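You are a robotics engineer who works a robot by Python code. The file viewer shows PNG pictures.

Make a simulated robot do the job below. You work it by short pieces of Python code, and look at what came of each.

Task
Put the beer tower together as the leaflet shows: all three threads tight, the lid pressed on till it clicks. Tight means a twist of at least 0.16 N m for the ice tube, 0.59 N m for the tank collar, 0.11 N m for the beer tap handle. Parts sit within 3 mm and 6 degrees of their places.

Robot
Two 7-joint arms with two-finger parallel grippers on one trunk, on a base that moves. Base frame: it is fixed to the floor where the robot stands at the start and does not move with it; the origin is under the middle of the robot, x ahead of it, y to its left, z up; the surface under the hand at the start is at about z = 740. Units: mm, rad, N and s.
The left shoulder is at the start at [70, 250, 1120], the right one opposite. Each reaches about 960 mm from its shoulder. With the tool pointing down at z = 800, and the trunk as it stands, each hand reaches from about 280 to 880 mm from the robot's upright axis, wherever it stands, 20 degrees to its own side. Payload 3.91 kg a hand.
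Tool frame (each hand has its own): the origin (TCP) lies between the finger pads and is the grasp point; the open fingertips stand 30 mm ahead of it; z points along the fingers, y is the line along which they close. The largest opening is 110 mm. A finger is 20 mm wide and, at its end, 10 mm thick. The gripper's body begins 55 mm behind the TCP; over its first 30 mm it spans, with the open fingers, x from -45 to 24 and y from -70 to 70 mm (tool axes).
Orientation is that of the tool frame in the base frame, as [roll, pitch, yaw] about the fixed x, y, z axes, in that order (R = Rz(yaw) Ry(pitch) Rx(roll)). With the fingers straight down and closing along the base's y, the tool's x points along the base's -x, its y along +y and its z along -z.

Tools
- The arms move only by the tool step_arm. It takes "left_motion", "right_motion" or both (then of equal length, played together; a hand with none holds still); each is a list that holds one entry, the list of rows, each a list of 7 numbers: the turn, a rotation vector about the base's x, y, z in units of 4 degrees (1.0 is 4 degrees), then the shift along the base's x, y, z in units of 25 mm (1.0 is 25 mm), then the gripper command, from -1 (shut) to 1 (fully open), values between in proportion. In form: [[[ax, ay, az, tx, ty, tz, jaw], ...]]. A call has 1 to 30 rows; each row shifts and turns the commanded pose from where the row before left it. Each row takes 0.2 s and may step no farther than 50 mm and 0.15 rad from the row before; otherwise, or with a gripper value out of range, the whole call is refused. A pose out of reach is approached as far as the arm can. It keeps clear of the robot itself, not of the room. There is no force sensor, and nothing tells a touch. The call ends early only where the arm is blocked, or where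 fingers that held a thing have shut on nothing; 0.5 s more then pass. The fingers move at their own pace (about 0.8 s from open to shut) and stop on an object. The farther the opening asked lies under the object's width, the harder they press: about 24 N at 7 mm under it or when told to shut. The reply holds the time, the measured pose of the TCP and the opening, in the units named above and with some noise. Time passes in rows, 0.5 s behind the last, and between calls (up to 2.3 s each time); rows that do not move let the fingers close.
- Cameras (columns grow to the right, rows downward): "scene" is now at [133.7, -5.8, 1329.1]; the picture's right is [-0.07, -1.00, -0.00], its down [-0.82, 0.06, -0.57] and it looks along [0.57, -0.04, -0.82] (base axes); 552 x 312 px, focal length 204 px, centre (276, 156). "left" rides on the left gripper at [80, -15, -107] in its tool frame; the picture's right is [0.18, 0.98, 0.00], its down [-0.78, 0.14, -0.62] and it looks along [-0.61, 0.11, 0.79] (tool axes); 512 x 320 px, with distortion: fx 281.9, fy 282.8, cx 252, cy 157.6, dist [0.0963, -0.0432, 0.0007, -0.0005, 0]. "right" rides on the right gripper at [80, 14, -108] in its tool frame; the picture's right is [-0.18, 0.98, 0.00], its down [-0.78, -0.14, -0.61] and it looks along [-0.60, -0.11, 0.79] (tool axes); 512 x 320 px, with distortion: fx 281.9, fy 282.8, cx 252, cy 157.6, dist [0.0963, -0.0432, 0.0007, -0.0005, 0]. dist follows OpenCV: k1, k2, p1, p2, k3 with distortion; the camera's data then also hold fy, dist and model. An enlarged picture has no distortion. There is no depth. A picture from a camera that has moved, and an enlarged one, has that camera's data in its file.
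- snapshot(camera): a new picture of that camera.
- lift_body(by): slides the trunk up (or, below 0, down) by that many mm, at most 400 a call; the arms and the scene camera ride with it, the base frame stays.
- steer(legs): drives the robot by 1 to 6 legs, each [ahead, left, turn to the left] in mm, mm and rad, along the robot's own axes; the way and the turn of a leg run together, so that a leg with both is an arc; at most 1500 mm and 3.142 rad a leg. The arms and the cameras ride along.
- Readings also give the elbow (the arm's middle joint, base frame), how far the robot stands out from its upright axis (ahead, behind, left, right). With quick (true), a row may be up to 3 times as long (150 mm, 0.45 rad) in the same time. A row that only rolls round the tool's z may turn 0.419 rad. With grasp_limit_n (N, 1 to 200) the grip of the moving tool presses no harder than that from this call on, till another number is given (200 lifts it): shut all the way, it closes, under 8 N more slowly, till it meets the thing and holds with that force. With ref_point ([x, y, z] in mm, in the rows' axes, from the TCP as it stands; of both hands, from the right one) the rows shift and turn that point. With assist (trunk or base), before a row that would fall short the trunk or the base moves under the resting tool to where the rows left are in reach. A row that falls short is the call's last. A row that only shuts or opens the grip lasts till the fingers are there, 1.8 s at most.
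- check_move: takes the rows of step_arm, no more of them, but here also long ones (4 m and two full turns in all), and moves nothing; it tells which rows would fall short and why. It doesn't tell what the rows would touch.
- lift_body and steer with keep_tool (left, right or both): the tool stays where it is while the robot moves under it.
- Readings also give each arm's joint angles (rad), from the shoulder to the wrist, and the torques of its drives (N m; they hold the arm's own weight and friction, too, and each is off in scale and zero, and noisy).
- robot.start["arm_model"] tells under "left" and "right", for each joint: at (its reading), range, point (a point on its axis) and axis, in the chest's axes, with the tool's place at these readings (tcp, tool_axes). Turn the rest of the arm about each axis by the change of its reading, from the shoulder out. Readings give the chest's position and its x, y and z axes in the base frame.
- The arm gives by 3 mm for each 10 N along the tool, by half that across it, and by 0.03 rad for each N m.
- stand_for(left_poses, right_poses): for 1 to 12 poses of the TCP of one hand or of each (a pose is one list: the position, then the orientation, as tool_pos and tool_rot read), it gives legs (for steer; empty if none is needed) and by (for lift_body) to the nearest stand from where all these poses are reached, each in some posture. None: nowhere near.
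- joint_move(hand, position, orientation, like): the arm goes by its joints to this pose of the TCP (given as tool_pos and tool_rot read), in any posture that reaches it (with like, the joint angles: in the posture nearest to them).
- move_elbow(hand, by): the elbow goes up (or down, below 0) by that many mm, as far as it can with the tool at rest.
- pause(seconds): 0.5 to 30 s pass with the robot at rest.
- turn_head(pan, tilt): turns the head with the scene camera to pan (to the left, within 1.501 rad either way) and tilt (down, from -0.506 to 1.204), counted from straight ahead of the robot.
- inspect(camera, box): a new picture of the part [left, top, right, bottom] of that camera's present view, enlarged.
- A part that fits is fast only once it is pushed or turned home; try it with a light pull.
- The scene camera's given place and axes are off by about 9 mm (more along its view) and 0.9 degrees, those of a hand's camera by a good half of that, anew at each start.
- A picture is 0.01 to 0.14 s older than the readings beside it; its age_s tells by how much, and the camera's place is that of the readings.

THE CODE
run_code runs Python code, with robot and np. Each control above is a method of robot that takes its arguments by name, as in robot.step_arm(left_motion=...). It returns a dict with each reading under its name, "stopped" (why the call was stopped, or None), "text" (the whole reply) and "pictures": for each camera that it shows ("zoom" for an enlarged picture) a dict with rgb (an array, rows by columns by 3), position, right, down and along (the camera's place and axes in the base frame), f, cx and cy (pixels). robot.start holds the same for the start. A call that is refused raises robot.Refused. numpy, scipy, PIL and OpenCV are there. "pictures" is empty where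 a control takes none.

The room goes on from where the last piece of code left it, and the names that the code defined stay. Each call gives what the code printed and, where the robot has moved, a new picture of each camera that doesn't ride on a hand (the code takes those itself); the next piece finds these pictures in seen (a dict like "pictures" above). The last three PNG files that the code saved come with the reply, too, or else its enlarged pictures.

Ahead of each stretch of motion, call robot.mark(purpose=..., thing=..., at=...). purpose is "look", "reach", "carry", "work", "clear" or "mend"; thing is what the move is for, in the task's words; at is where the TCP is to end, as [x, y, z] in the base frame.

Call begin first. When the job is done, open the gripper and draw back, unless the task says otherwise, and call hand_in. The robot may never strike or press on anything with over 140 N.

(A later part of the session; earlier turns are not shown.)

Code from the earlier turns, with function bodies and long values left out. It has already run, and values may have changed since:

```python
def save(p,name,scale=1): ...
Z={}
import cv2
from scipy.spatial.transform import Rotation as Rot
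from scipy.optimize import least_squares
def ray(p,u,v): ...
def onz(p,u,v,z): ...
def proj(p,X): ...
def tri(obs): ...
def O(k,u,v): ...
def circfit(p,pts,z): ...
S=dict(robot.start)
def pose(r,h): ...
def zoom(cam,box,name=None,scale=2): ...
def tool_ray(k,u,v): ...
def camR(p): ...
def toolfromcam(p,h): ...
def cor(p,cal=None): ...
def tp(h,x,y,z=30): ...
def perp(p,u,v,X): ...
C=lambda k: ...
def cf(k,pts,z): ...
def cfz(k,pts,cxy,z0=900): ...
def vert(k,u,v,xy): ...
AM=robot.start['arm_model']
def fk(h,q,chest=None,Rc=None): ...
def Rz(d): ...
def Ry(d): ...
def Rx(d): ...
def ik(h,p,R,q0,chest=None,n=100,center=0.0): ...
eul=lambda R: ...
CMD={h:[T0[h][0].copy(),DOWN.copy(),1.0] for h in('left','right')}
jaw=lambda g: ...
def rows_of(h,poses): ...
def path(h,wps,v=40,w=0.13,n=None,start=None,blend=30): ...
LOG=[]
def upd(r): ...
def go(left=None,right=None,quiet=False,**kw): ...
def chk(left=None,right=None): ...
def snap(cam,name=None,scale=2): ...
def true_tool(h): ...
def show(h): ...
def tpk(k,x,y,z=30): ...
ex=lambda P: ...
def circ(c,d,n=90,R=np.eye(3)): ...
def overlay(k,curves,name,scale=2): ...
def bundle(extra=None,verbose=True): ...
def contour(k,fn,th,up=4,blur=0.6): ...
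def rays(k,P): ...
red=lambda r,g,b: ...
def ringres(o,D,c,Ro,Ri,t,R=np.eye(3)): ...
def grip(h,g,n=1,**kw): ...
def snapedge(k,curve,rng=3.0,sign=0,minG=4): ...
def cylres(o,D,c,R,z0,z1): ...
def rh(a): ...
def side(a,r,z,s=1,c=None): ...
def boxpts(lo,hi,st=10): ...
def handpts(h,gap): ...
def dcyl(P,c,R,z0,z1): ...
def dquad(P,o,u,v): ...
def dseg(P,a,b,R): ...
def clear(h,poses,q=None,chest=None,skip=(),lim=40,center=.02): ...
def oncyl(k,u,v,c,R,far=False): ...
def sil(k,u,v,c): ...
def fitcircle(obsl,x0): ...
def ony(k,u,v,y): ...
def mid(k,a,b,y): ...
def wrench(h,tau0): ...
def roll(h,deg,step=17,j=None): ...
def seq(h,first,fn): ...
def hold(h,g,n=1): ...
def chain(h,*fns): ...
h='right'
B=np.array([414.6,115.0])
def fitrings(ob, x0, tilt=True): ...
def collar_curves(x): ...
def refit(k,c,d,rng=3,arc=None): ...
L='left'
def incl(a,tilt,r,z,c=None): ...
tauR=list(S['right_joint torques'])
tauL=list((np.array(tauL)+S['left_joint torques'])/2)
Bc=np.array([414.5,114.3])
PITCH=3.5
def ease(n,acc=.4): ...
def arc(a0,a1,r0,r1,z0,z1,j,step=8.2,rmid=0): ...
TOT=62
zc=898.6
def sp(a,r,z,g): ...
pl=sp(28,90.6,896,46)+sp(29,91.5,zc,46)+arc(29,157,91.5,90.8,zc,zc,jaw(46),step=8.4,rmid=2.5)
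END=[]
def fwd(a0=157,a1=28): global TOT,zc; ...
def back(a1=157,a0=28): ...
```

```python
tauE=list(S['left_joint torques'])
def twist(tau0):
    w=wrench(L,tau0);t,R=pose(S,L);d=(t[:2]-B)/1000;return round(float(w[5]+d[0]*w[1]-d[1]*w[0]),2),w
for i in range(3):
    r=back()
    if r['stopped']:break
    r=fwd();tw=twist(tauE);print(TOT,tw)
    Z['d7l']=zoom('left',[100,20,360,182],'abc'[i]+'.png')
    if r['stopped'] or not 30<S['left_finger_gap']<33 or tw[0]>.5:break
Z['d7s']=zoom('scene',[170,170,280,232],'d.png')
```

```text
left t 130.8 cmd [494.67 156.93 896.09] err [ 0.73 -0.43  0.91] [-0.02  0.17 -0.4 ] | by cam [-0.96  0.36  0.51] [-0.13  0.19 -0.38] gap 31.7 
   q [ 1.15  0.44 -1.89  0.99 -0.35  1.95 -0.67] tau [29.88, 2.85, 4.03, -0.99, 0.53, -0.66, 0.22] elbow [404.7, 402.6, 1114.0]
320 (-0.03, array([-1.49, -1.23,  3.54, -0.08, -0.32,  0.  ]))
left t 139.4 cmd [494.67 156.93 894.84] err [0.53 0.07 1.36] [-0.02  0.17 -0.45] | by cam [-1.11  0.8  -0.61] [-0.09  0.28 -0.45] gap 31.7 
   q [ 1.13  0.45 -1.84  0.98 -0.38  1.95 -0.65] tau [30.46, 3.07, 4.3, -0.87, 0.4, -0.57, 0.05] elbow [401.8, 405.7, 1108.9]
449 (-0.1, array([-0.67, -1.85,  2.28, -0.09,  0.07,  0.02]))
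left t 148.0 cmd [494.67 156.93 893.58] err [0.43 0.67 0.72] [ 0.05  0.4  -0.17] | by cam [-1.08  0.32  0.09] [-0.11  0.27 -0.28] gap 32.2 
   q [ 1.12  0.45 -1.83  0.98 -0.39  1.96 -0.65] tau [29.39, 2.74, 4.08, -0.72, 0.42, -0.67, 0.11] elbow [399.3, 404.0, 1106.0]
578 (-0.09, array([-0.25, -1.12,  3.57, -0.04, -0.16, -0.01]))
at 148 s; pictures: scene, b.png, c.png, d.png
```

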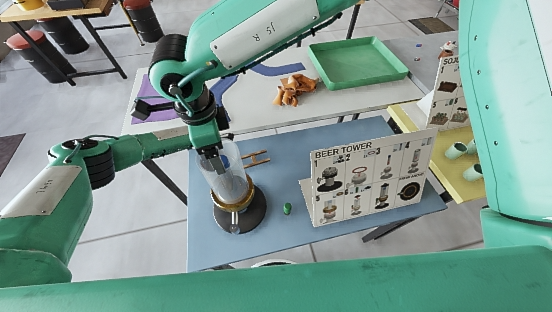

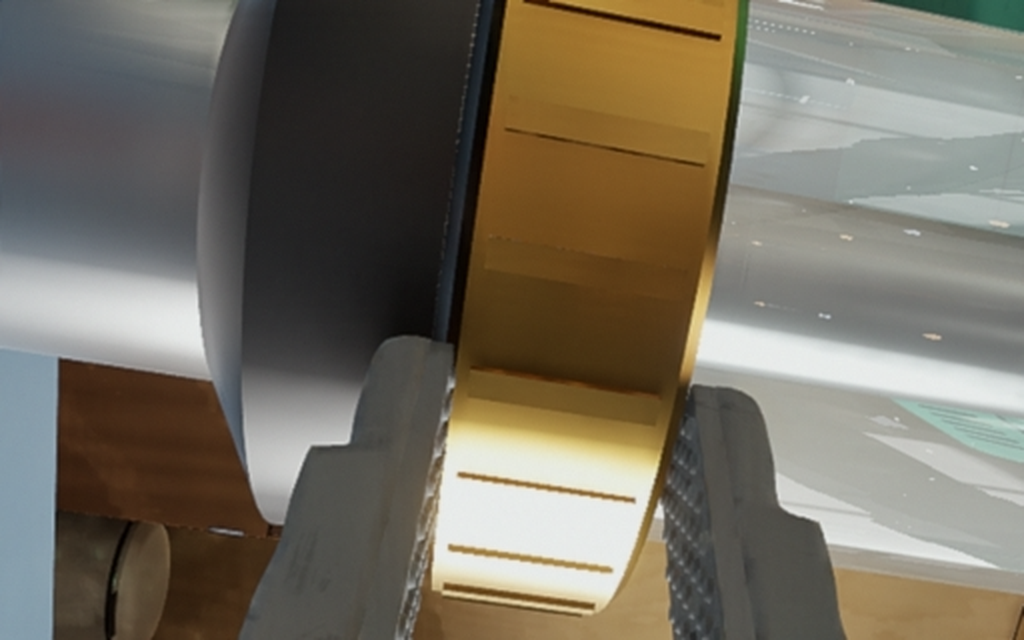

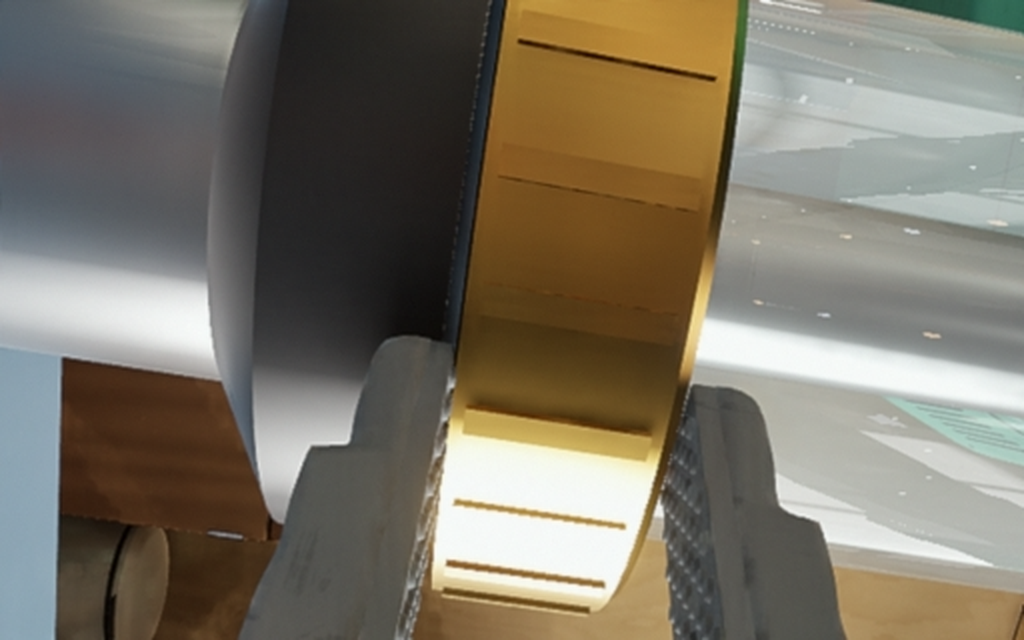

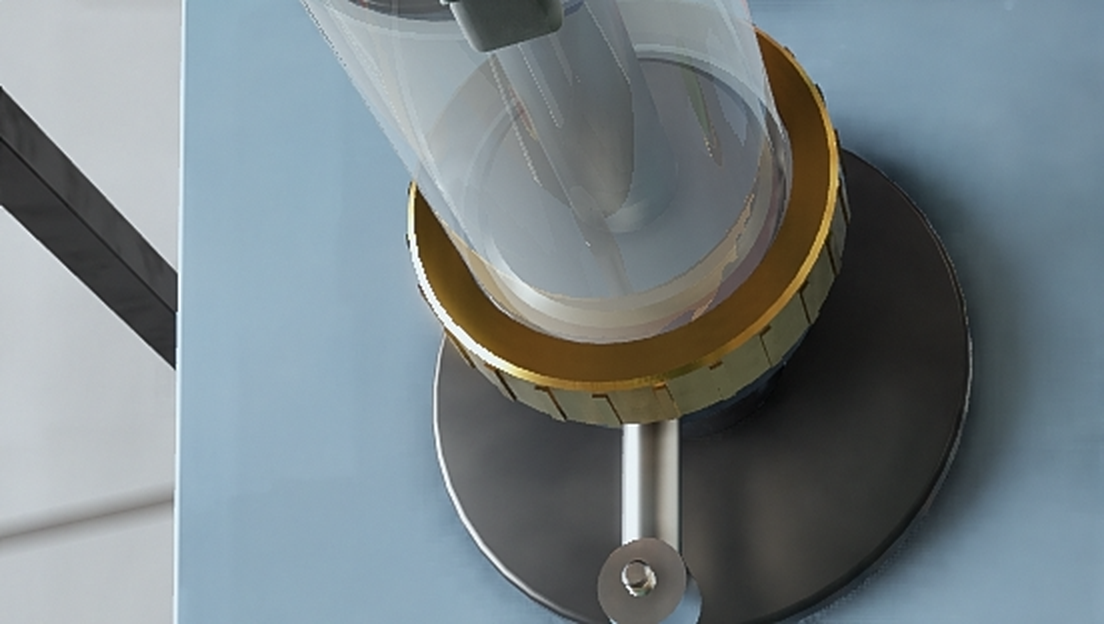

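```python
def linkR(h,q):
    m=AM[h];R=np.eye(3);out=[]
    for i in range(7):
        a=np.array(m['axis'][i]);R=R@Rot.from_rotvec(a/np.linalg.norm(a)*(q[i]-m['at'][i])).as_matrix();out.append(R)
    return out
def Yreg(h,q):
    t,R,P,A=fk(h,q);Rs=linkR(h,q);Y=np.zeros((7,9));g=np.array([0,0,9.81])
    for n,l in enumerate((2,4,6)):
        for j in range(l+1): Y[j,3*n:3*n+3]=np.cross(g,A[j])@Rs[l]
    Y2=np.zeros((7,3))
    for j in range(4):Y2[j]=np.cross(g,A[j])@Rs[3]
    return np.c_[Y,Y2]
SG=np.array([.45,.45,.3,.35,.08,.08,.045])
def fitgrav(h,samples):
    Ys=np.array([Yreg(h,s[h+'_joint angles']) for s in samples]);T=np.array([s[h+'_joint torques'] for s in samples])
    f=lambda x:np.r_[((Ys@x[:12]*(1+x[19:26])+x[12:19]-T)/SG).ravel(),x[19:26]/.05,x[12:19]/(2*SG),x[:12]/3]
    s=least_squares(f,np.zeros(26));x=s.x;print('rms',(Ys@x[:12]*(1+x[19:26])+x[12:19]-T).std(0),'off',x[12:19],'scale',x[19:26]);return x
freeL=[s for s in LOG if s['time']<102.5 or (s['time']>112 and s['left_finger_gap']>40)]
GX={'left':fitgrav('left',freeL)}
def wr(h,s=None):
    s=s or S;x=GX[h];q=s[h+'_joint angles'];d=(np.array(s[h+'_joint torques'])-x[12:19])/(1+x[19:26])-Yreg(h,q)@x[:12]
    t,R,P,A=fk(h,q);J=np.r_[np.cross(A,(t-P)/1000).T,A.T];M=np.linalg.pinv(J.T/SG[:,None]);return -M@(d/SG),M@M.T
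def twist(h,c,s=None):
    s=s or S;w,Cv=wr(h,s);d=(np.array(s[h+'_tool_pos'][:2])-c)/1000;v=np.array([-d[1],d[0],0,0,0,1]);return round(float(v@w),2),round(float(np.sqrt(v@Cv@v)),2),w
for tot,s in END:print(tot,twist(L,B,s))
for s in freeL[-6:]:print(s['time'],twist(L,B,s))
print('band top',oncyl('d7l',455,250,B,58.3),'collar bottom',oncyl('d7l',469,250,B,66.1),'| earlier: band',oncyl('d1l',158,250,B,58.3),'flange top',oncyl('d1l',351,250,B,56))
```

```text
rms [0.28 0.28 0.13 0.2  0.04 0.05 0.02] off [ 1.86 -0.87 -2.43  0.35  0.02 -0.19  0.04] scale [ 0.09 -0.04 -0.05 -0.03  0.01  0.   -0.  ]
191 (-0.61, 0.39, array([-1.68, -0.13, -0.74, -0.23,  0.43, -0.67]))
320 (-0.71, 0.39, array([-2.9 , -1.46,  2.51, -0.34,  0.16, -0.72]))
449 (-0.54, 0.39, array([-3.61, -1.95,  2.2 , -0.26,  0.38, -0.54]))
578 (-0.44, 0.4, array([-3.77, -1.19,  3.72, -0.19,  0.11, -0.5 ]))
99.9 (-0.05, 0.43, array([-0.18,  0.89, -0.23, -0.05,  0.04, -0.08]))
101.8 (-0.42, 0.37, array([ 1.02, -0.13, -0.  ,  0.09,  0.05, -0.32]))
117.5 (-0.27, 0.33, array([ 0.11,  0.9 ,  0.62,  0.11,  0.17, -0.19]))
126.2 (-0.33, 0.32, array([-0.25,  1.21,  0.06, -0.05, -0.1 , -0.24]))
135.0 (0.28, 0.32, array([ 1.1 , -1.75, -1.31, -0.11, -0.18,  0.18]))
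143.6 (-0.33, 0.32, array([ 0.4 ,  1.02,  1.62,  0.11,  0.32, -0.23]))
band top [472.45 122.2  875.31] collar bottom [480.29 122.37 877.43] | earlier: band [428.75 171.56 874.02] flange top [432.03 168.22 898.9 ]
at 148 s; pictures: none, as the robot has not moved
```

```python
def twc(s=None):
    s=s or S;x=GX[L];q=s['left_joint angles'];d=(np.array(s['left_joint torques'])-x[12:19])/(1+x[19:26])-Yreg(L,q)@x[:12]
    t,R,P,A=fk(L,q);Mw=-np.linalg.solve(A[4:],d[4:]);w,_=wr(L,s);return {'twist_wrist':round(float(-.286*Mw[2]),2),'Ft':round(float(-w[:3]@R[:,0]),1),'Fr':round(float(-w[:3]@R[:,2]),1),'Fz':round(float(w[2]),1),'full':twist(L,B,s)[0]}
for tot,s in END:print(tot,twc(s))
PITCH=4.0;zc-=.3
pl=hold(L,46)+arc(28,157,90.8,90.8,zc,zc,jaw(46),step=8.4,rmid=2.5)
r=go(left=pl,right=path(h,[(CMD[h][0]+[0,0,-6],None,None)],n=6),quiet=True);print('press',wrench(h,tauR));show(h)
AL=157
def turn(d,first=False,step=8.2):
    global zc,TOT,AL
    z1=zc-PITCH*d/360
    r=go(left=(hold(L,0) if first else [])+arc(AL,AL-d,90.8,90.8,zc,z1,-1,step=step),quiet=True);zc=z1;TOT+=d;AL-=d;t=twc();print(TOT,AL,t,S['left_finger_gap'],r['stopped']);return t
t=turn(57,True)
for d in(26,23,23):
    if t['twist_wrist']>.22:break
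    t=turn(d)
Z['d8l']=zoom('left',[100,20,360,182],'a.png');Z['d8s']=zoom('scene',[170,170,280,232],'b.png')
```

```text
191 {'twist_wrist': 0.23, 'Ft': 0.7, 'Fr': -1.5, 'Fz': -0.7, 'full': -0.61}
320 {'twist_wrist': 0.21, 'Ft': 0.0, 'Fr': -3.3, 'Fz': 2.5, 'full': -0.71}
449 {'twist_wrist': 0.15, 'Ft': -0.0, 'Fr': -4.1, 'Fz': 2.2, 'full': -0.54}
578 {'twist_wrist': 0.18, 'Ft': 0.7, 'Fr': -3.9, 'Fz': 3.7, 'full': -0.44}
press [-0.06 -1.91 25.52  0.04  0.27  0.01]
right t 152.2 cmd [ 413.7  113.8 1113. ] err [-0.7  1.7 11.9] [-0.14  0.63  0.14] | by cam [ 0.36  1.36 12.32] [-0.21  0.65  0.11] gap 90.0 
   q [ 2.1  -0.02 -1.92  1.83 -1.11  1.13 -0.19] tau [11.48, -1.03, 1.18, -0.81, -0.02, -0.4, -0.08] elbow [418.9, -222.9, 1467.7]
635 100 {'twist_wrist': 0.28, 'Ft': 3.2, 'Fr': 1.0, 'Fz': 5.7, 'full': -0.09} 31.6 None
at 155 s; pictures: scene, a.png, b.png
```

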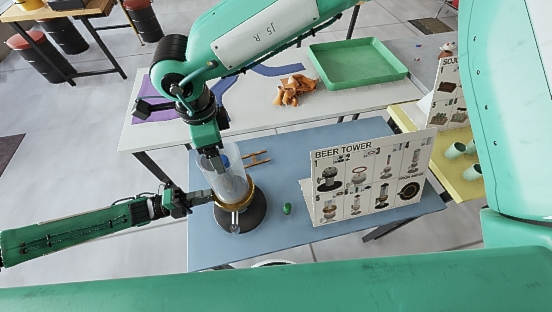

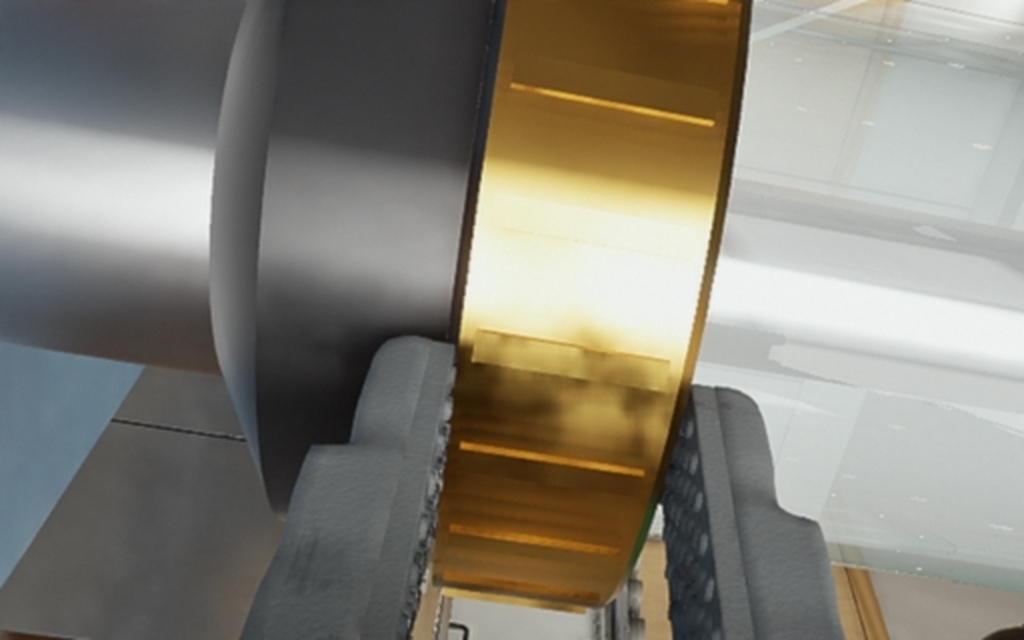

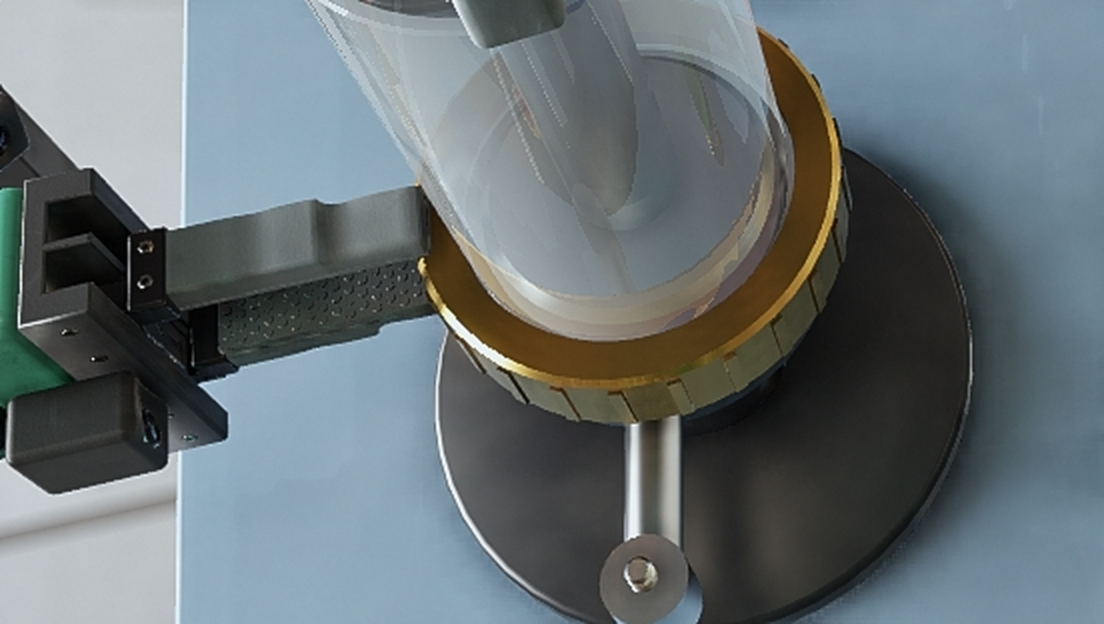

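```python
zc+=.5
for d in(18,18,18,18):
    t=turn(d,step=7)
    if t['twist_wrist']>.45:break
show(L)
Z['d9l']=zoom('left',[100,20,360,182],'a.png');Z['d9s']=zoom('scene',[170,170,280,232],'b.png')
```

```text
653 82 {'twist_wrist': 0.3, 'Ft': 5.6, 'Fr': -3.1, 'Fz': 5.1, 'full': 0.5} 31.6 None
671 64 {'twist_wrist': 0.25, 'Ft': 5.2, 'Fr': -1.8, 'Fz': 4.6, 'full': 0.56} 31.6 None
689 46 {'twist_wrist': 0.29, 'Ft': 1.0, 'Fr': -2.2, 'Fz': -1.6, 'full': -0.74} 31.6 None
707 28 {'twist_wrist': 0.23, 'Ft': 0.2, 'Fr': -0.8, 'Fz': 1.3, 'full': -0.72} 31.6 None
left t 160.3 cmd [494.67 156.93 892.35] err [-0.47  0.97  1.05] [-0.05  0.35 -0.22] | by cam [-1.87  1.57 -0.42] [-0.14  0.34 -0.26] gap 31.6 
   q [ 1.12  0.45 -1.84  0.97 -0.38  1.96 -0.65] tau [29.77, 2.12, 4.25, 0.06, 0.62, -0.71, 0.08] elbow [400.9, 404.2, 1107.0]
at 160 s; pictures: scene, a.png, b.png
```

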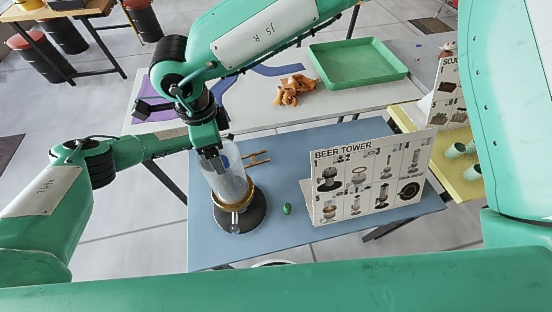

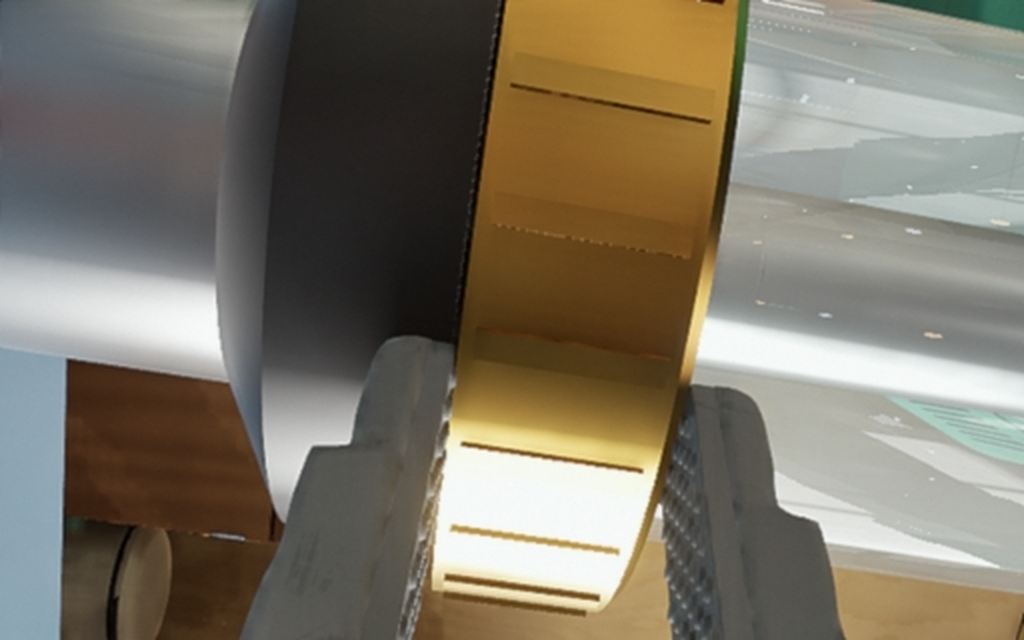

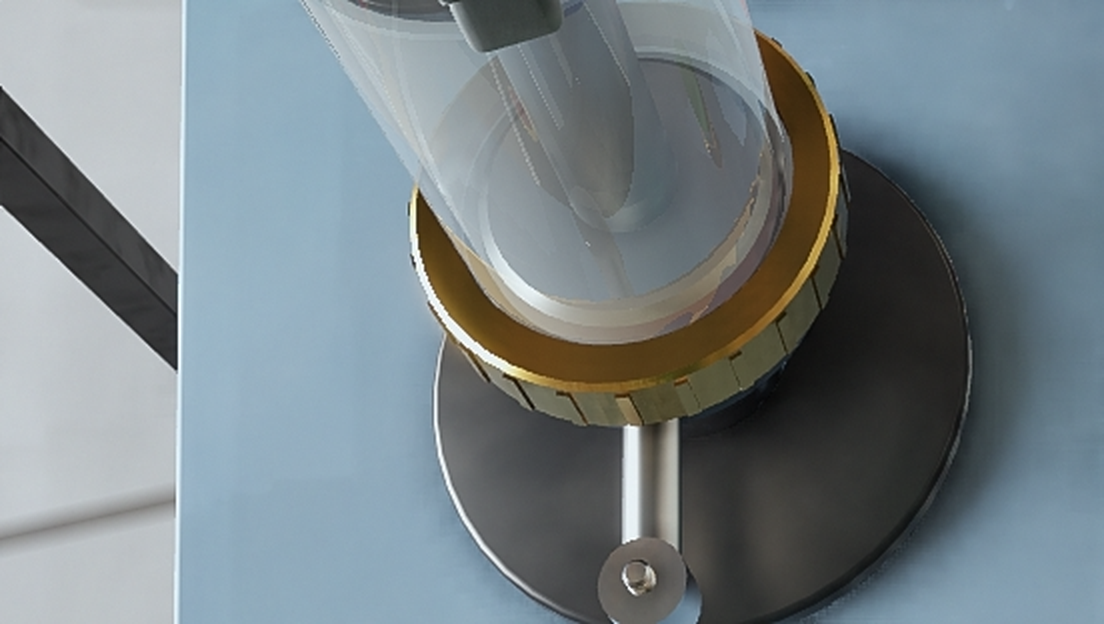

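```python
r=back();AL=157;print(twc())
Z['e0l']=zoom('left',[100,20,360,182],'c.png')
t=turn(22,True,step=7)
for d in(18,18,18,18,18):
    if t['twist_wrist']>.45:break
    t=turn(d,step=7)
show(L)
Z['e1l']=zoom('left',[100,20,360,182],'a.png');Z['e1s']=zoom('scene',[170,170,280,232],'b.png')
```

```text
{'twist_wrist': 0.01, 'Ft': 1.0, 'Fr': -0.1, 'Fz': 0.5, 'full': 0.26}
729 135 {'twist_wrist': 0.19, 'Ft': 3.8, 'Fr': 0.7, 'Fz': 3.7, 'full': 0.38} 31.9 None
747 117 {'twist_wrist': 0.54, 'Ft': 12.0, 'Fr': -2.4, 'Fz': 2.6, 'full': 1.51} 31.9 None
left t 167.9 cmd [373.28 195.2  891.91] err [-3.08 -1.4  -0.21] [-0.14  0.06 -0.53] | by cam [-4.64 -1.38  0.91] [-0.    0.01 -0.56] gap 31.9 
   q [ 0.35  1.19 -1.36  2.01  0.59  0.61 -1.5 ] tau [13.93, 15.38, 5.59, 2.09, 1.23, 0.53, 0.13] elbow [132.4, 617.8, 1113.0]
at 168 s; pictures: scene, c.png, a.png, b.png
```

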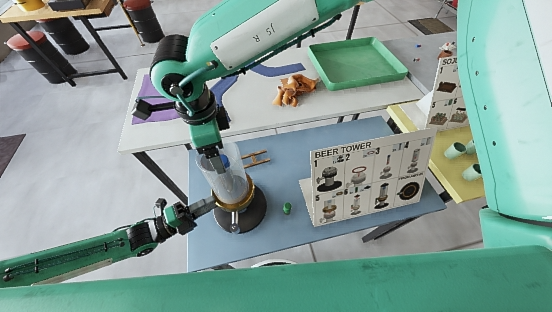

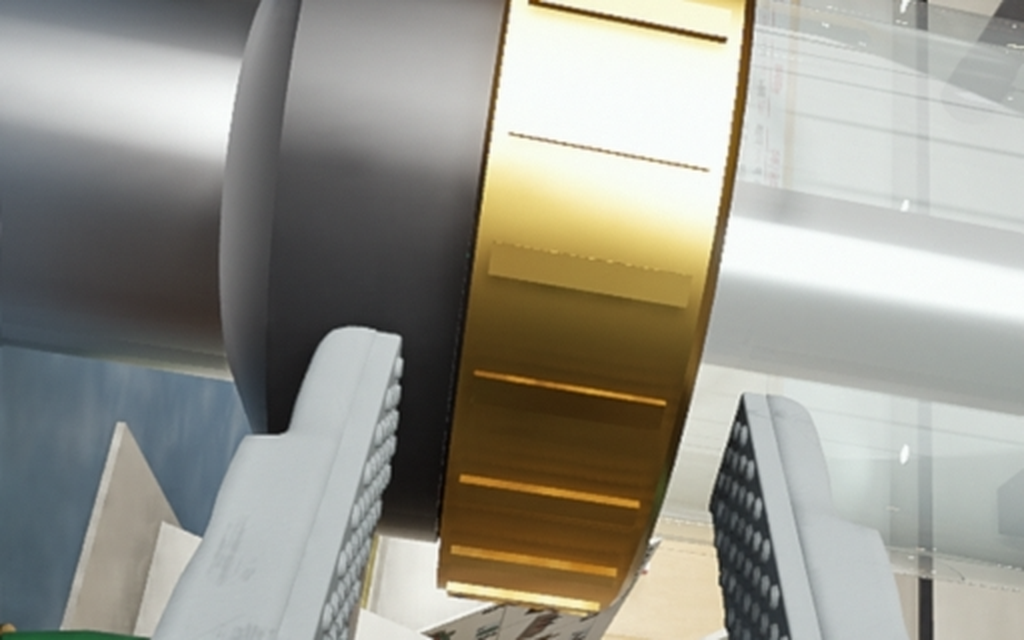

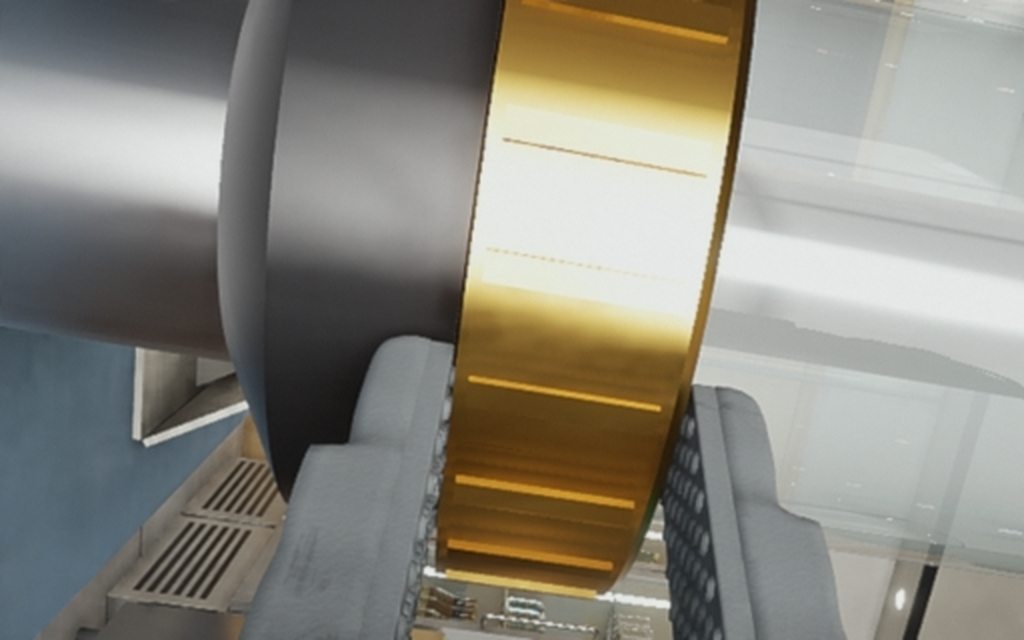

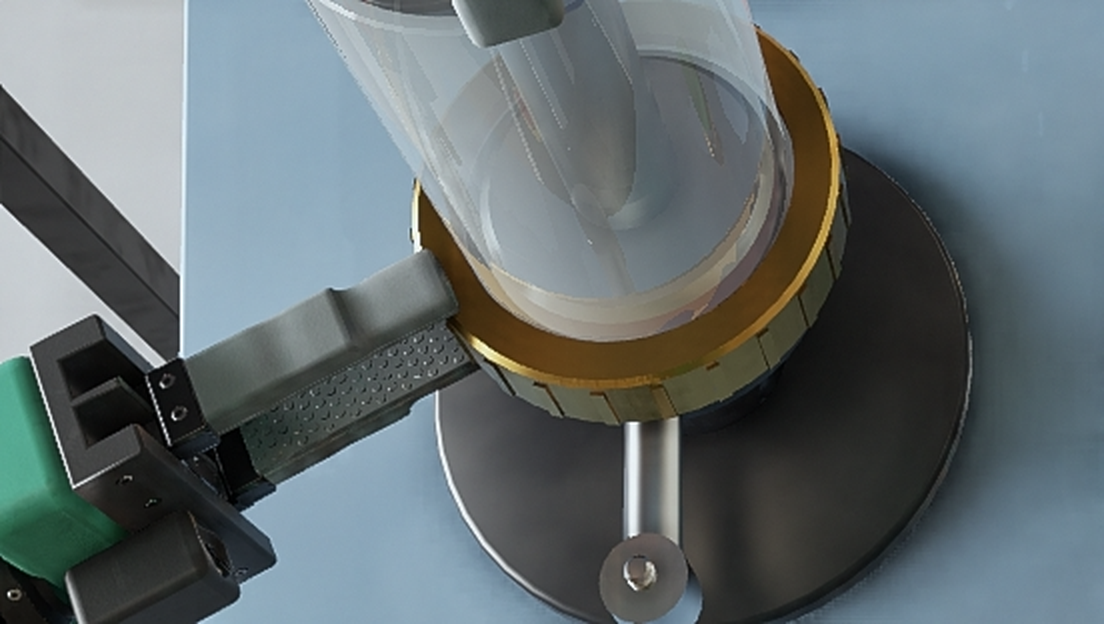

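```python
t=turn(8,step=4);show(L)
Z['e2l']=zoom('left',[100,20,360,182],'a.png');Z['e2s']=zoom('scene',[170,170,280,232],'b.png');print(wrench(h,tauR),S['right_joint torques'])
```

```text
755 109 {'twist_wrist': 0.99, 'Ft': 19.5, 'Fr': 0.5, 'Fz': 3.6, 'full': 1.99} 31.9 None
left t 168.9 cmd [384.94 200.15 891.82] err [-4.94 -1.25  1.68] [-0.1   0.15 -1.12] | by cam [-6.1  -1.92  0.94] [-0.07  0.13 -1.1 ] gap 31.9 
   q [ 0.51  1.19 -1.47  1.93  0.36  0.68 -1.24] tau [18.54, 14.37, 8.85, -0.73, 2.28, -0.85, 0.09] elbow [152.8, 614.1, 1124.4]
[ 1.97  0.8  23.77 -0.37  0.26 -0.24] [11.87, -0.79, 1.73, 0.16, 0.24, -0.33, -0.33]
at 169 s; pictures: scene, a.png, b.png
```

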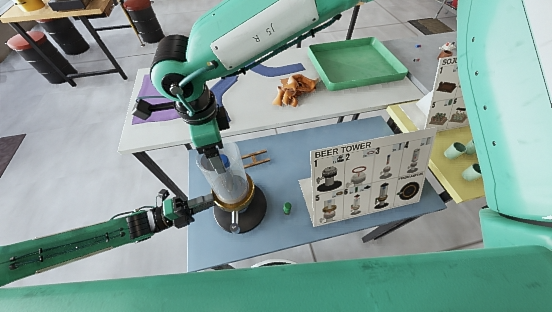

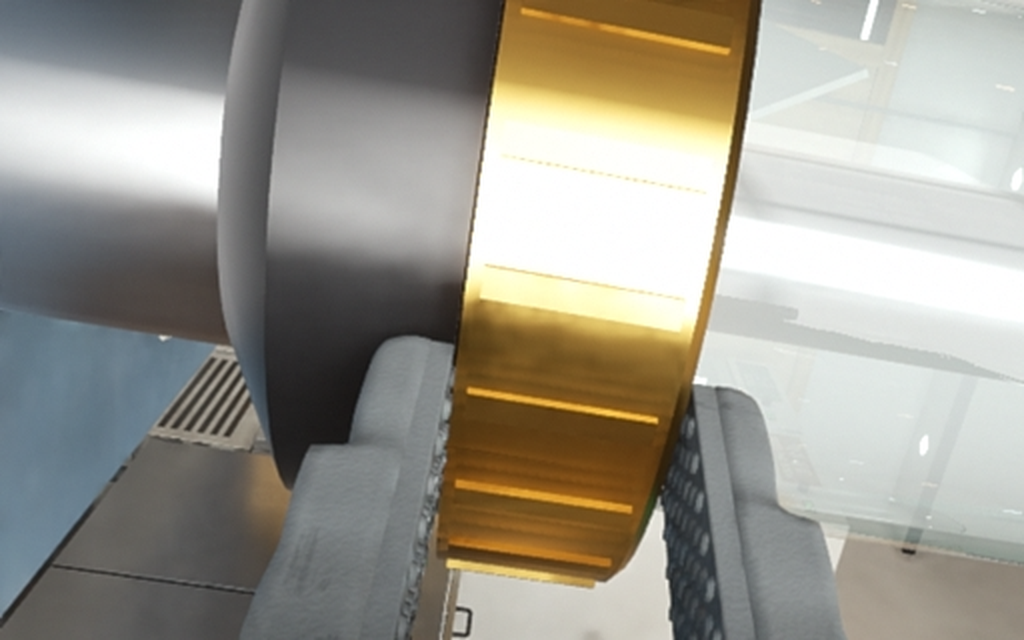

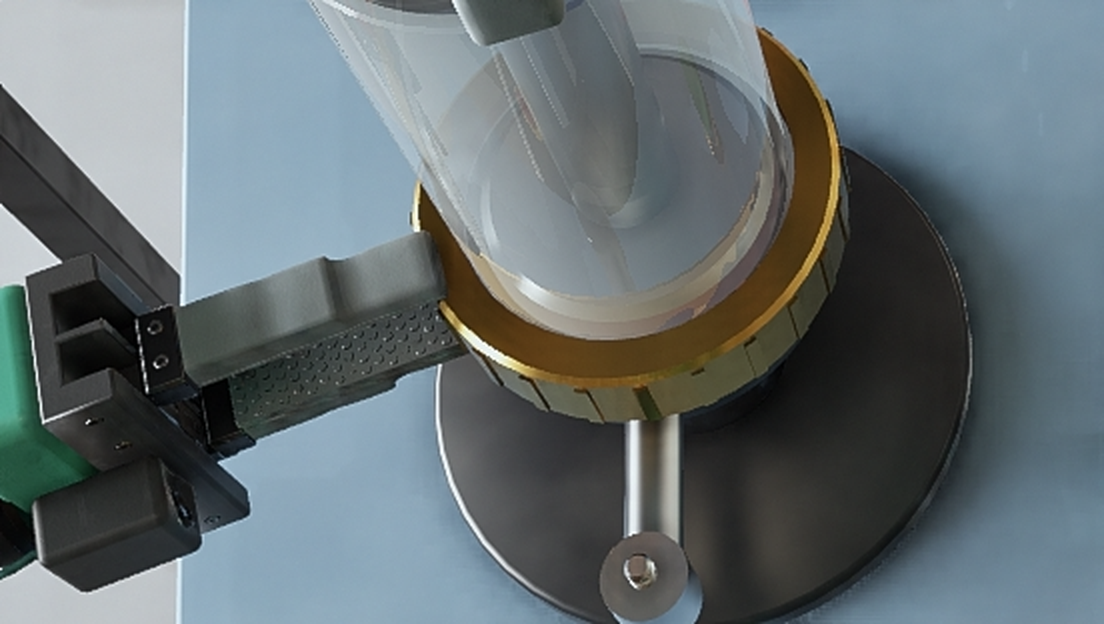

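```python
for s in LOG[-10:]:print(s['time'],s['right_joint torques'],s['right_joint angles'][6],s['right_tool_rot'],s['right_tool_pos'])
def ribphase(k,z=892):
    from scipy.ndimage import map_coordinates as mc
    im=Z[k]['rgb'].astype(float).sum(2);a=np.arange(170,250,.1);v=0
    for zz in np.arange(z-9,z+10,2):
        uv=proj(C(k),np.array([np.r_[B,zz]+66.8*rh(x) for x in a]));v=v+mc(im,[uv[:,1]-.5,uv[:,0]-.5],order=1)
    v=v-cv2.GaussianBlur(v[None],(0,0),25)[0];from scipy.signal import find_peaks
    return a[find_peaks(-v,distance=110)[0]]
for k in('d9s','e1s','e2s'):print(k,ribphase(k))
```

```text
152.2 [11.48, -1.03, 1.18, -0.81, -0.02, -0.4, -0.08] -0.19 [3.141, -0.001, 1.835] [413.0, 115.5, 1124.9]
154.8 [12.02, -0.26, 1.17, -0.04, -0.05, -0.62, -0.1] -0.188 [3.139, -0.001, 1.835] [412.9, 115.6, 1124.9]
156.0 [11.62, -0.79, 1.15, -0.39, 0.01, -0.42, -0.08] -0.187 [3.14, -0.001, 1.836] [413.0, 115.6, 1124.9]
157.5 [10.91, -0.37, 1.41, -0.66, 0.05, -0.7, -0.12] -0.187 [3.14, 0.001, 1.836] [412.9, 115.7, 1124.9]
158.8 [12.33, -0.77, 1.0, -0.59, -0.18, -0.45, 0.04] -0.185 [-3.141, 0.001, 1.836] [413.0, 115.6, 1124.9]
160.3 [12.09, 0.06, 1.43, 0.42, -0.03, -0.41, -0.11] -0.185 [3.14, 0.001, 1.834] [412.9, 115.6, 1124.9]
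164.5 [12.07, -0.81, 1.02, -0.38, -0.25, -0.44, -0.03] -0.188 [-3.141, 0.001, 1.834] [412.9, 115.7, 1124.9]
166.4 [11.29, -0.79, 1.16, -0.29, 0.04, -0.34, -0.09] -0.188 [3.14, -0.001, 1.834] [412.9, 115.7, 1124.9]
167.9 [11.47, -0.92, 1.57, 0.22, -0.02, -0.27, -0.04] -0.188 [-3.141, -0.002, 1.831] [412.9, 115.7, 1124.8]
168.9 [11.87, -0.79, 1.73, 0.16, 0.24, -0.33, -0.33] -0.187 [3.141, -0.001, 1.829] [412.5, 115.9, 1125.8]
d9s [170.2 182.5 197.5 209.1 224.  238.9]
e1s [175.7 190.8 203.7 217.3 232.2 247. ]
e2s [171.4 183.7 200.1 213.2 228.  242.9]
at 169 s; pictures: none, as the robot has not moved
```

```python
z1=zc
pl=[tuple(CMD[L])]+arc(AL,AL-7,90.8,90.3,zc,z1,-1,step=3.5);AL-=7;TOT+=7
r=go(left=pl,right=path(h,[(CMD[h][0]+[0,0,-7],None,None)],n=2));print(twc(),wrench(h,tauR))
Z['e3l']=zoom('left',[100,20,360,182],'a.png');Z['e3s']=zoom('scene',[170,170,280,232],'b.png');print(ribphase('e3s'))
```

```text
left t 170.3 cmd [395.73 202.63 891.82] err [-6.03 -0.53  1.48] [ 0.06  0.07 -1.11] | by cam [-5.97 -0.19  0.25] [-0.04  0.09 -1.21] gap 31.9 
   q [ 0.62  1.16 -1.54  1.86  0.2   0.77 -1.05] tau [20.05, 13.43, 10.19, 0.67, 2.64, -1.12, 0.07] elbow [171.8, 609.5, 1128.1]
right t 170.3 cmd [ 413.7  113.8 1106. ] err [-1.2  2.1 19.7] [-0.04  0.73 -0.49] | by cam [-0.11  1.51 18.42] [-0.21  0.6  -0.35] gap 89.4 
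   q [ 2.09 -0.02 -1.93  1.82 -1.11  1.13 -0.18] tau [6.65, -4.28, -3.15, 2.05, -0.46, -0.94, -0.32] elbow [418.3, -222.6, 1462.2]
{'twist_wrist': 1.04, 'Ft': 16.1, 'Fr': -0.7, 'Fz': -2.4, 'full': 0.87} [ 1.25 -1.37 41.56 -0.62  0.9  -0.23]
[170.5 183.6 198.6 210.2 225.1 239.9]
at 170 s; pictures: scene, a.png, b.png
```

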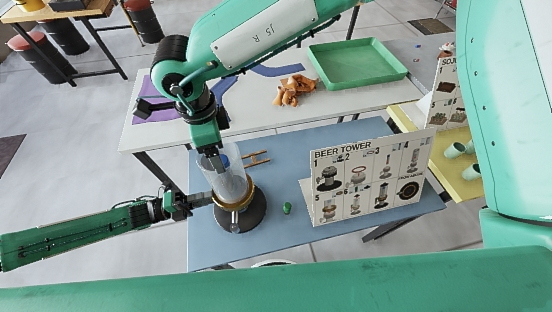

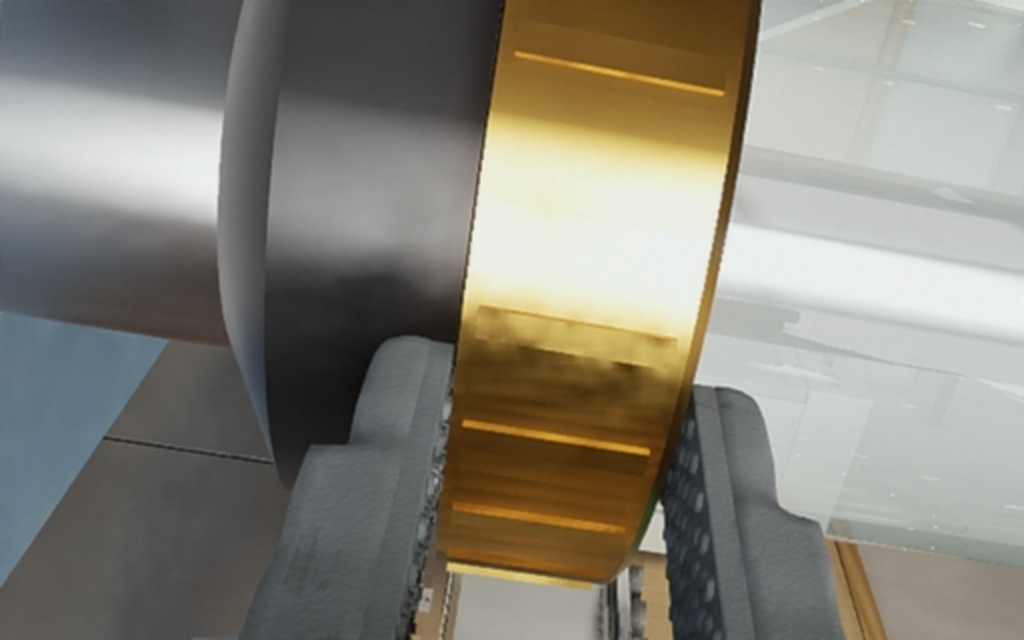

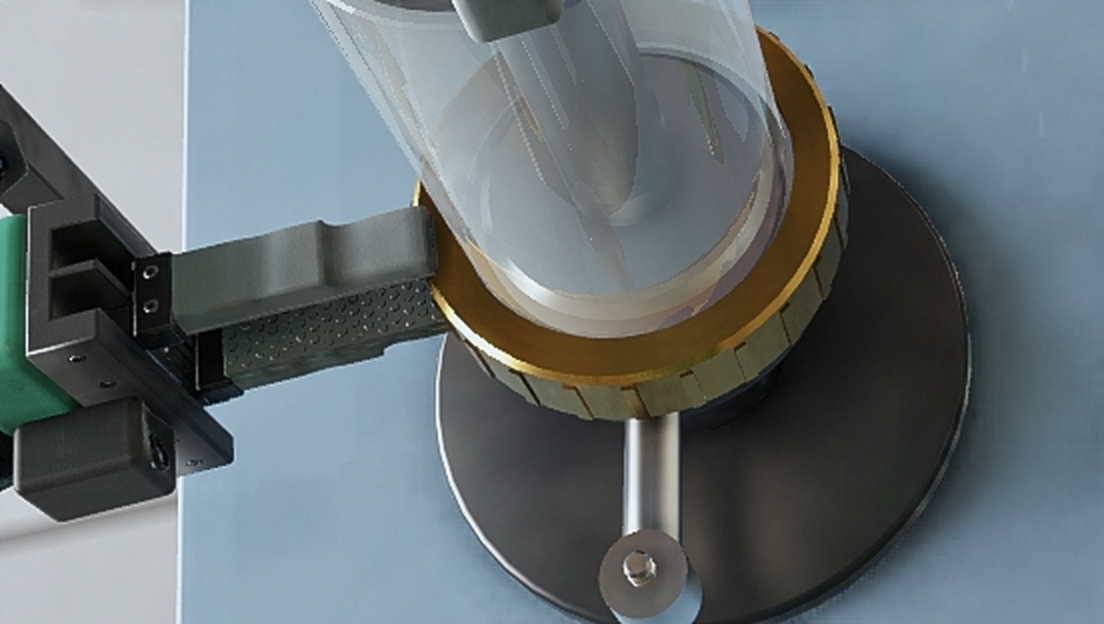

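```python
Z['hb']=zoom('scene',[140,80,290,165])
t,R=true_tool('right')
def boxedges(lo,hi):
    G=boxpts(lo,hi,3);return G[((G==np.array(lo,float))|(G==np.array(hi,float))).sum(1)>=2]
overlay('hb',[boxedges([-24,-70,-75],[24,70,-55])@R.T+t,boxedges([-27,-73,-115],[27,73,-75])@R.T+t],'a.png')
t,R=toolfromcam(Z['t5'],'right');overlay('t5s',[boxedges([-24,-70,-75],[24,70,-55])@R.T+t,boxedges([-27,-73,-115],[27,73,-75])@R.T+t,boxedges([-47,-18,-135],[-24,18,-65])@R.T+t],'b.png')
Z['hl']=zoom('scene',[120,165,250,239]);t,R=true_tool('left');overlay('hl',[boxedges([-24,-70,-75],[24,70,-55])@R.T+t,boxedges([-27,-73,-115],[27,73,-75])@R.T+t,boxedges([-47,-18,-135],[-24,18,-65])@R.T+t],'c.png')
```

```text
at 170 s; pictures: a.png, b.png, c.png
```

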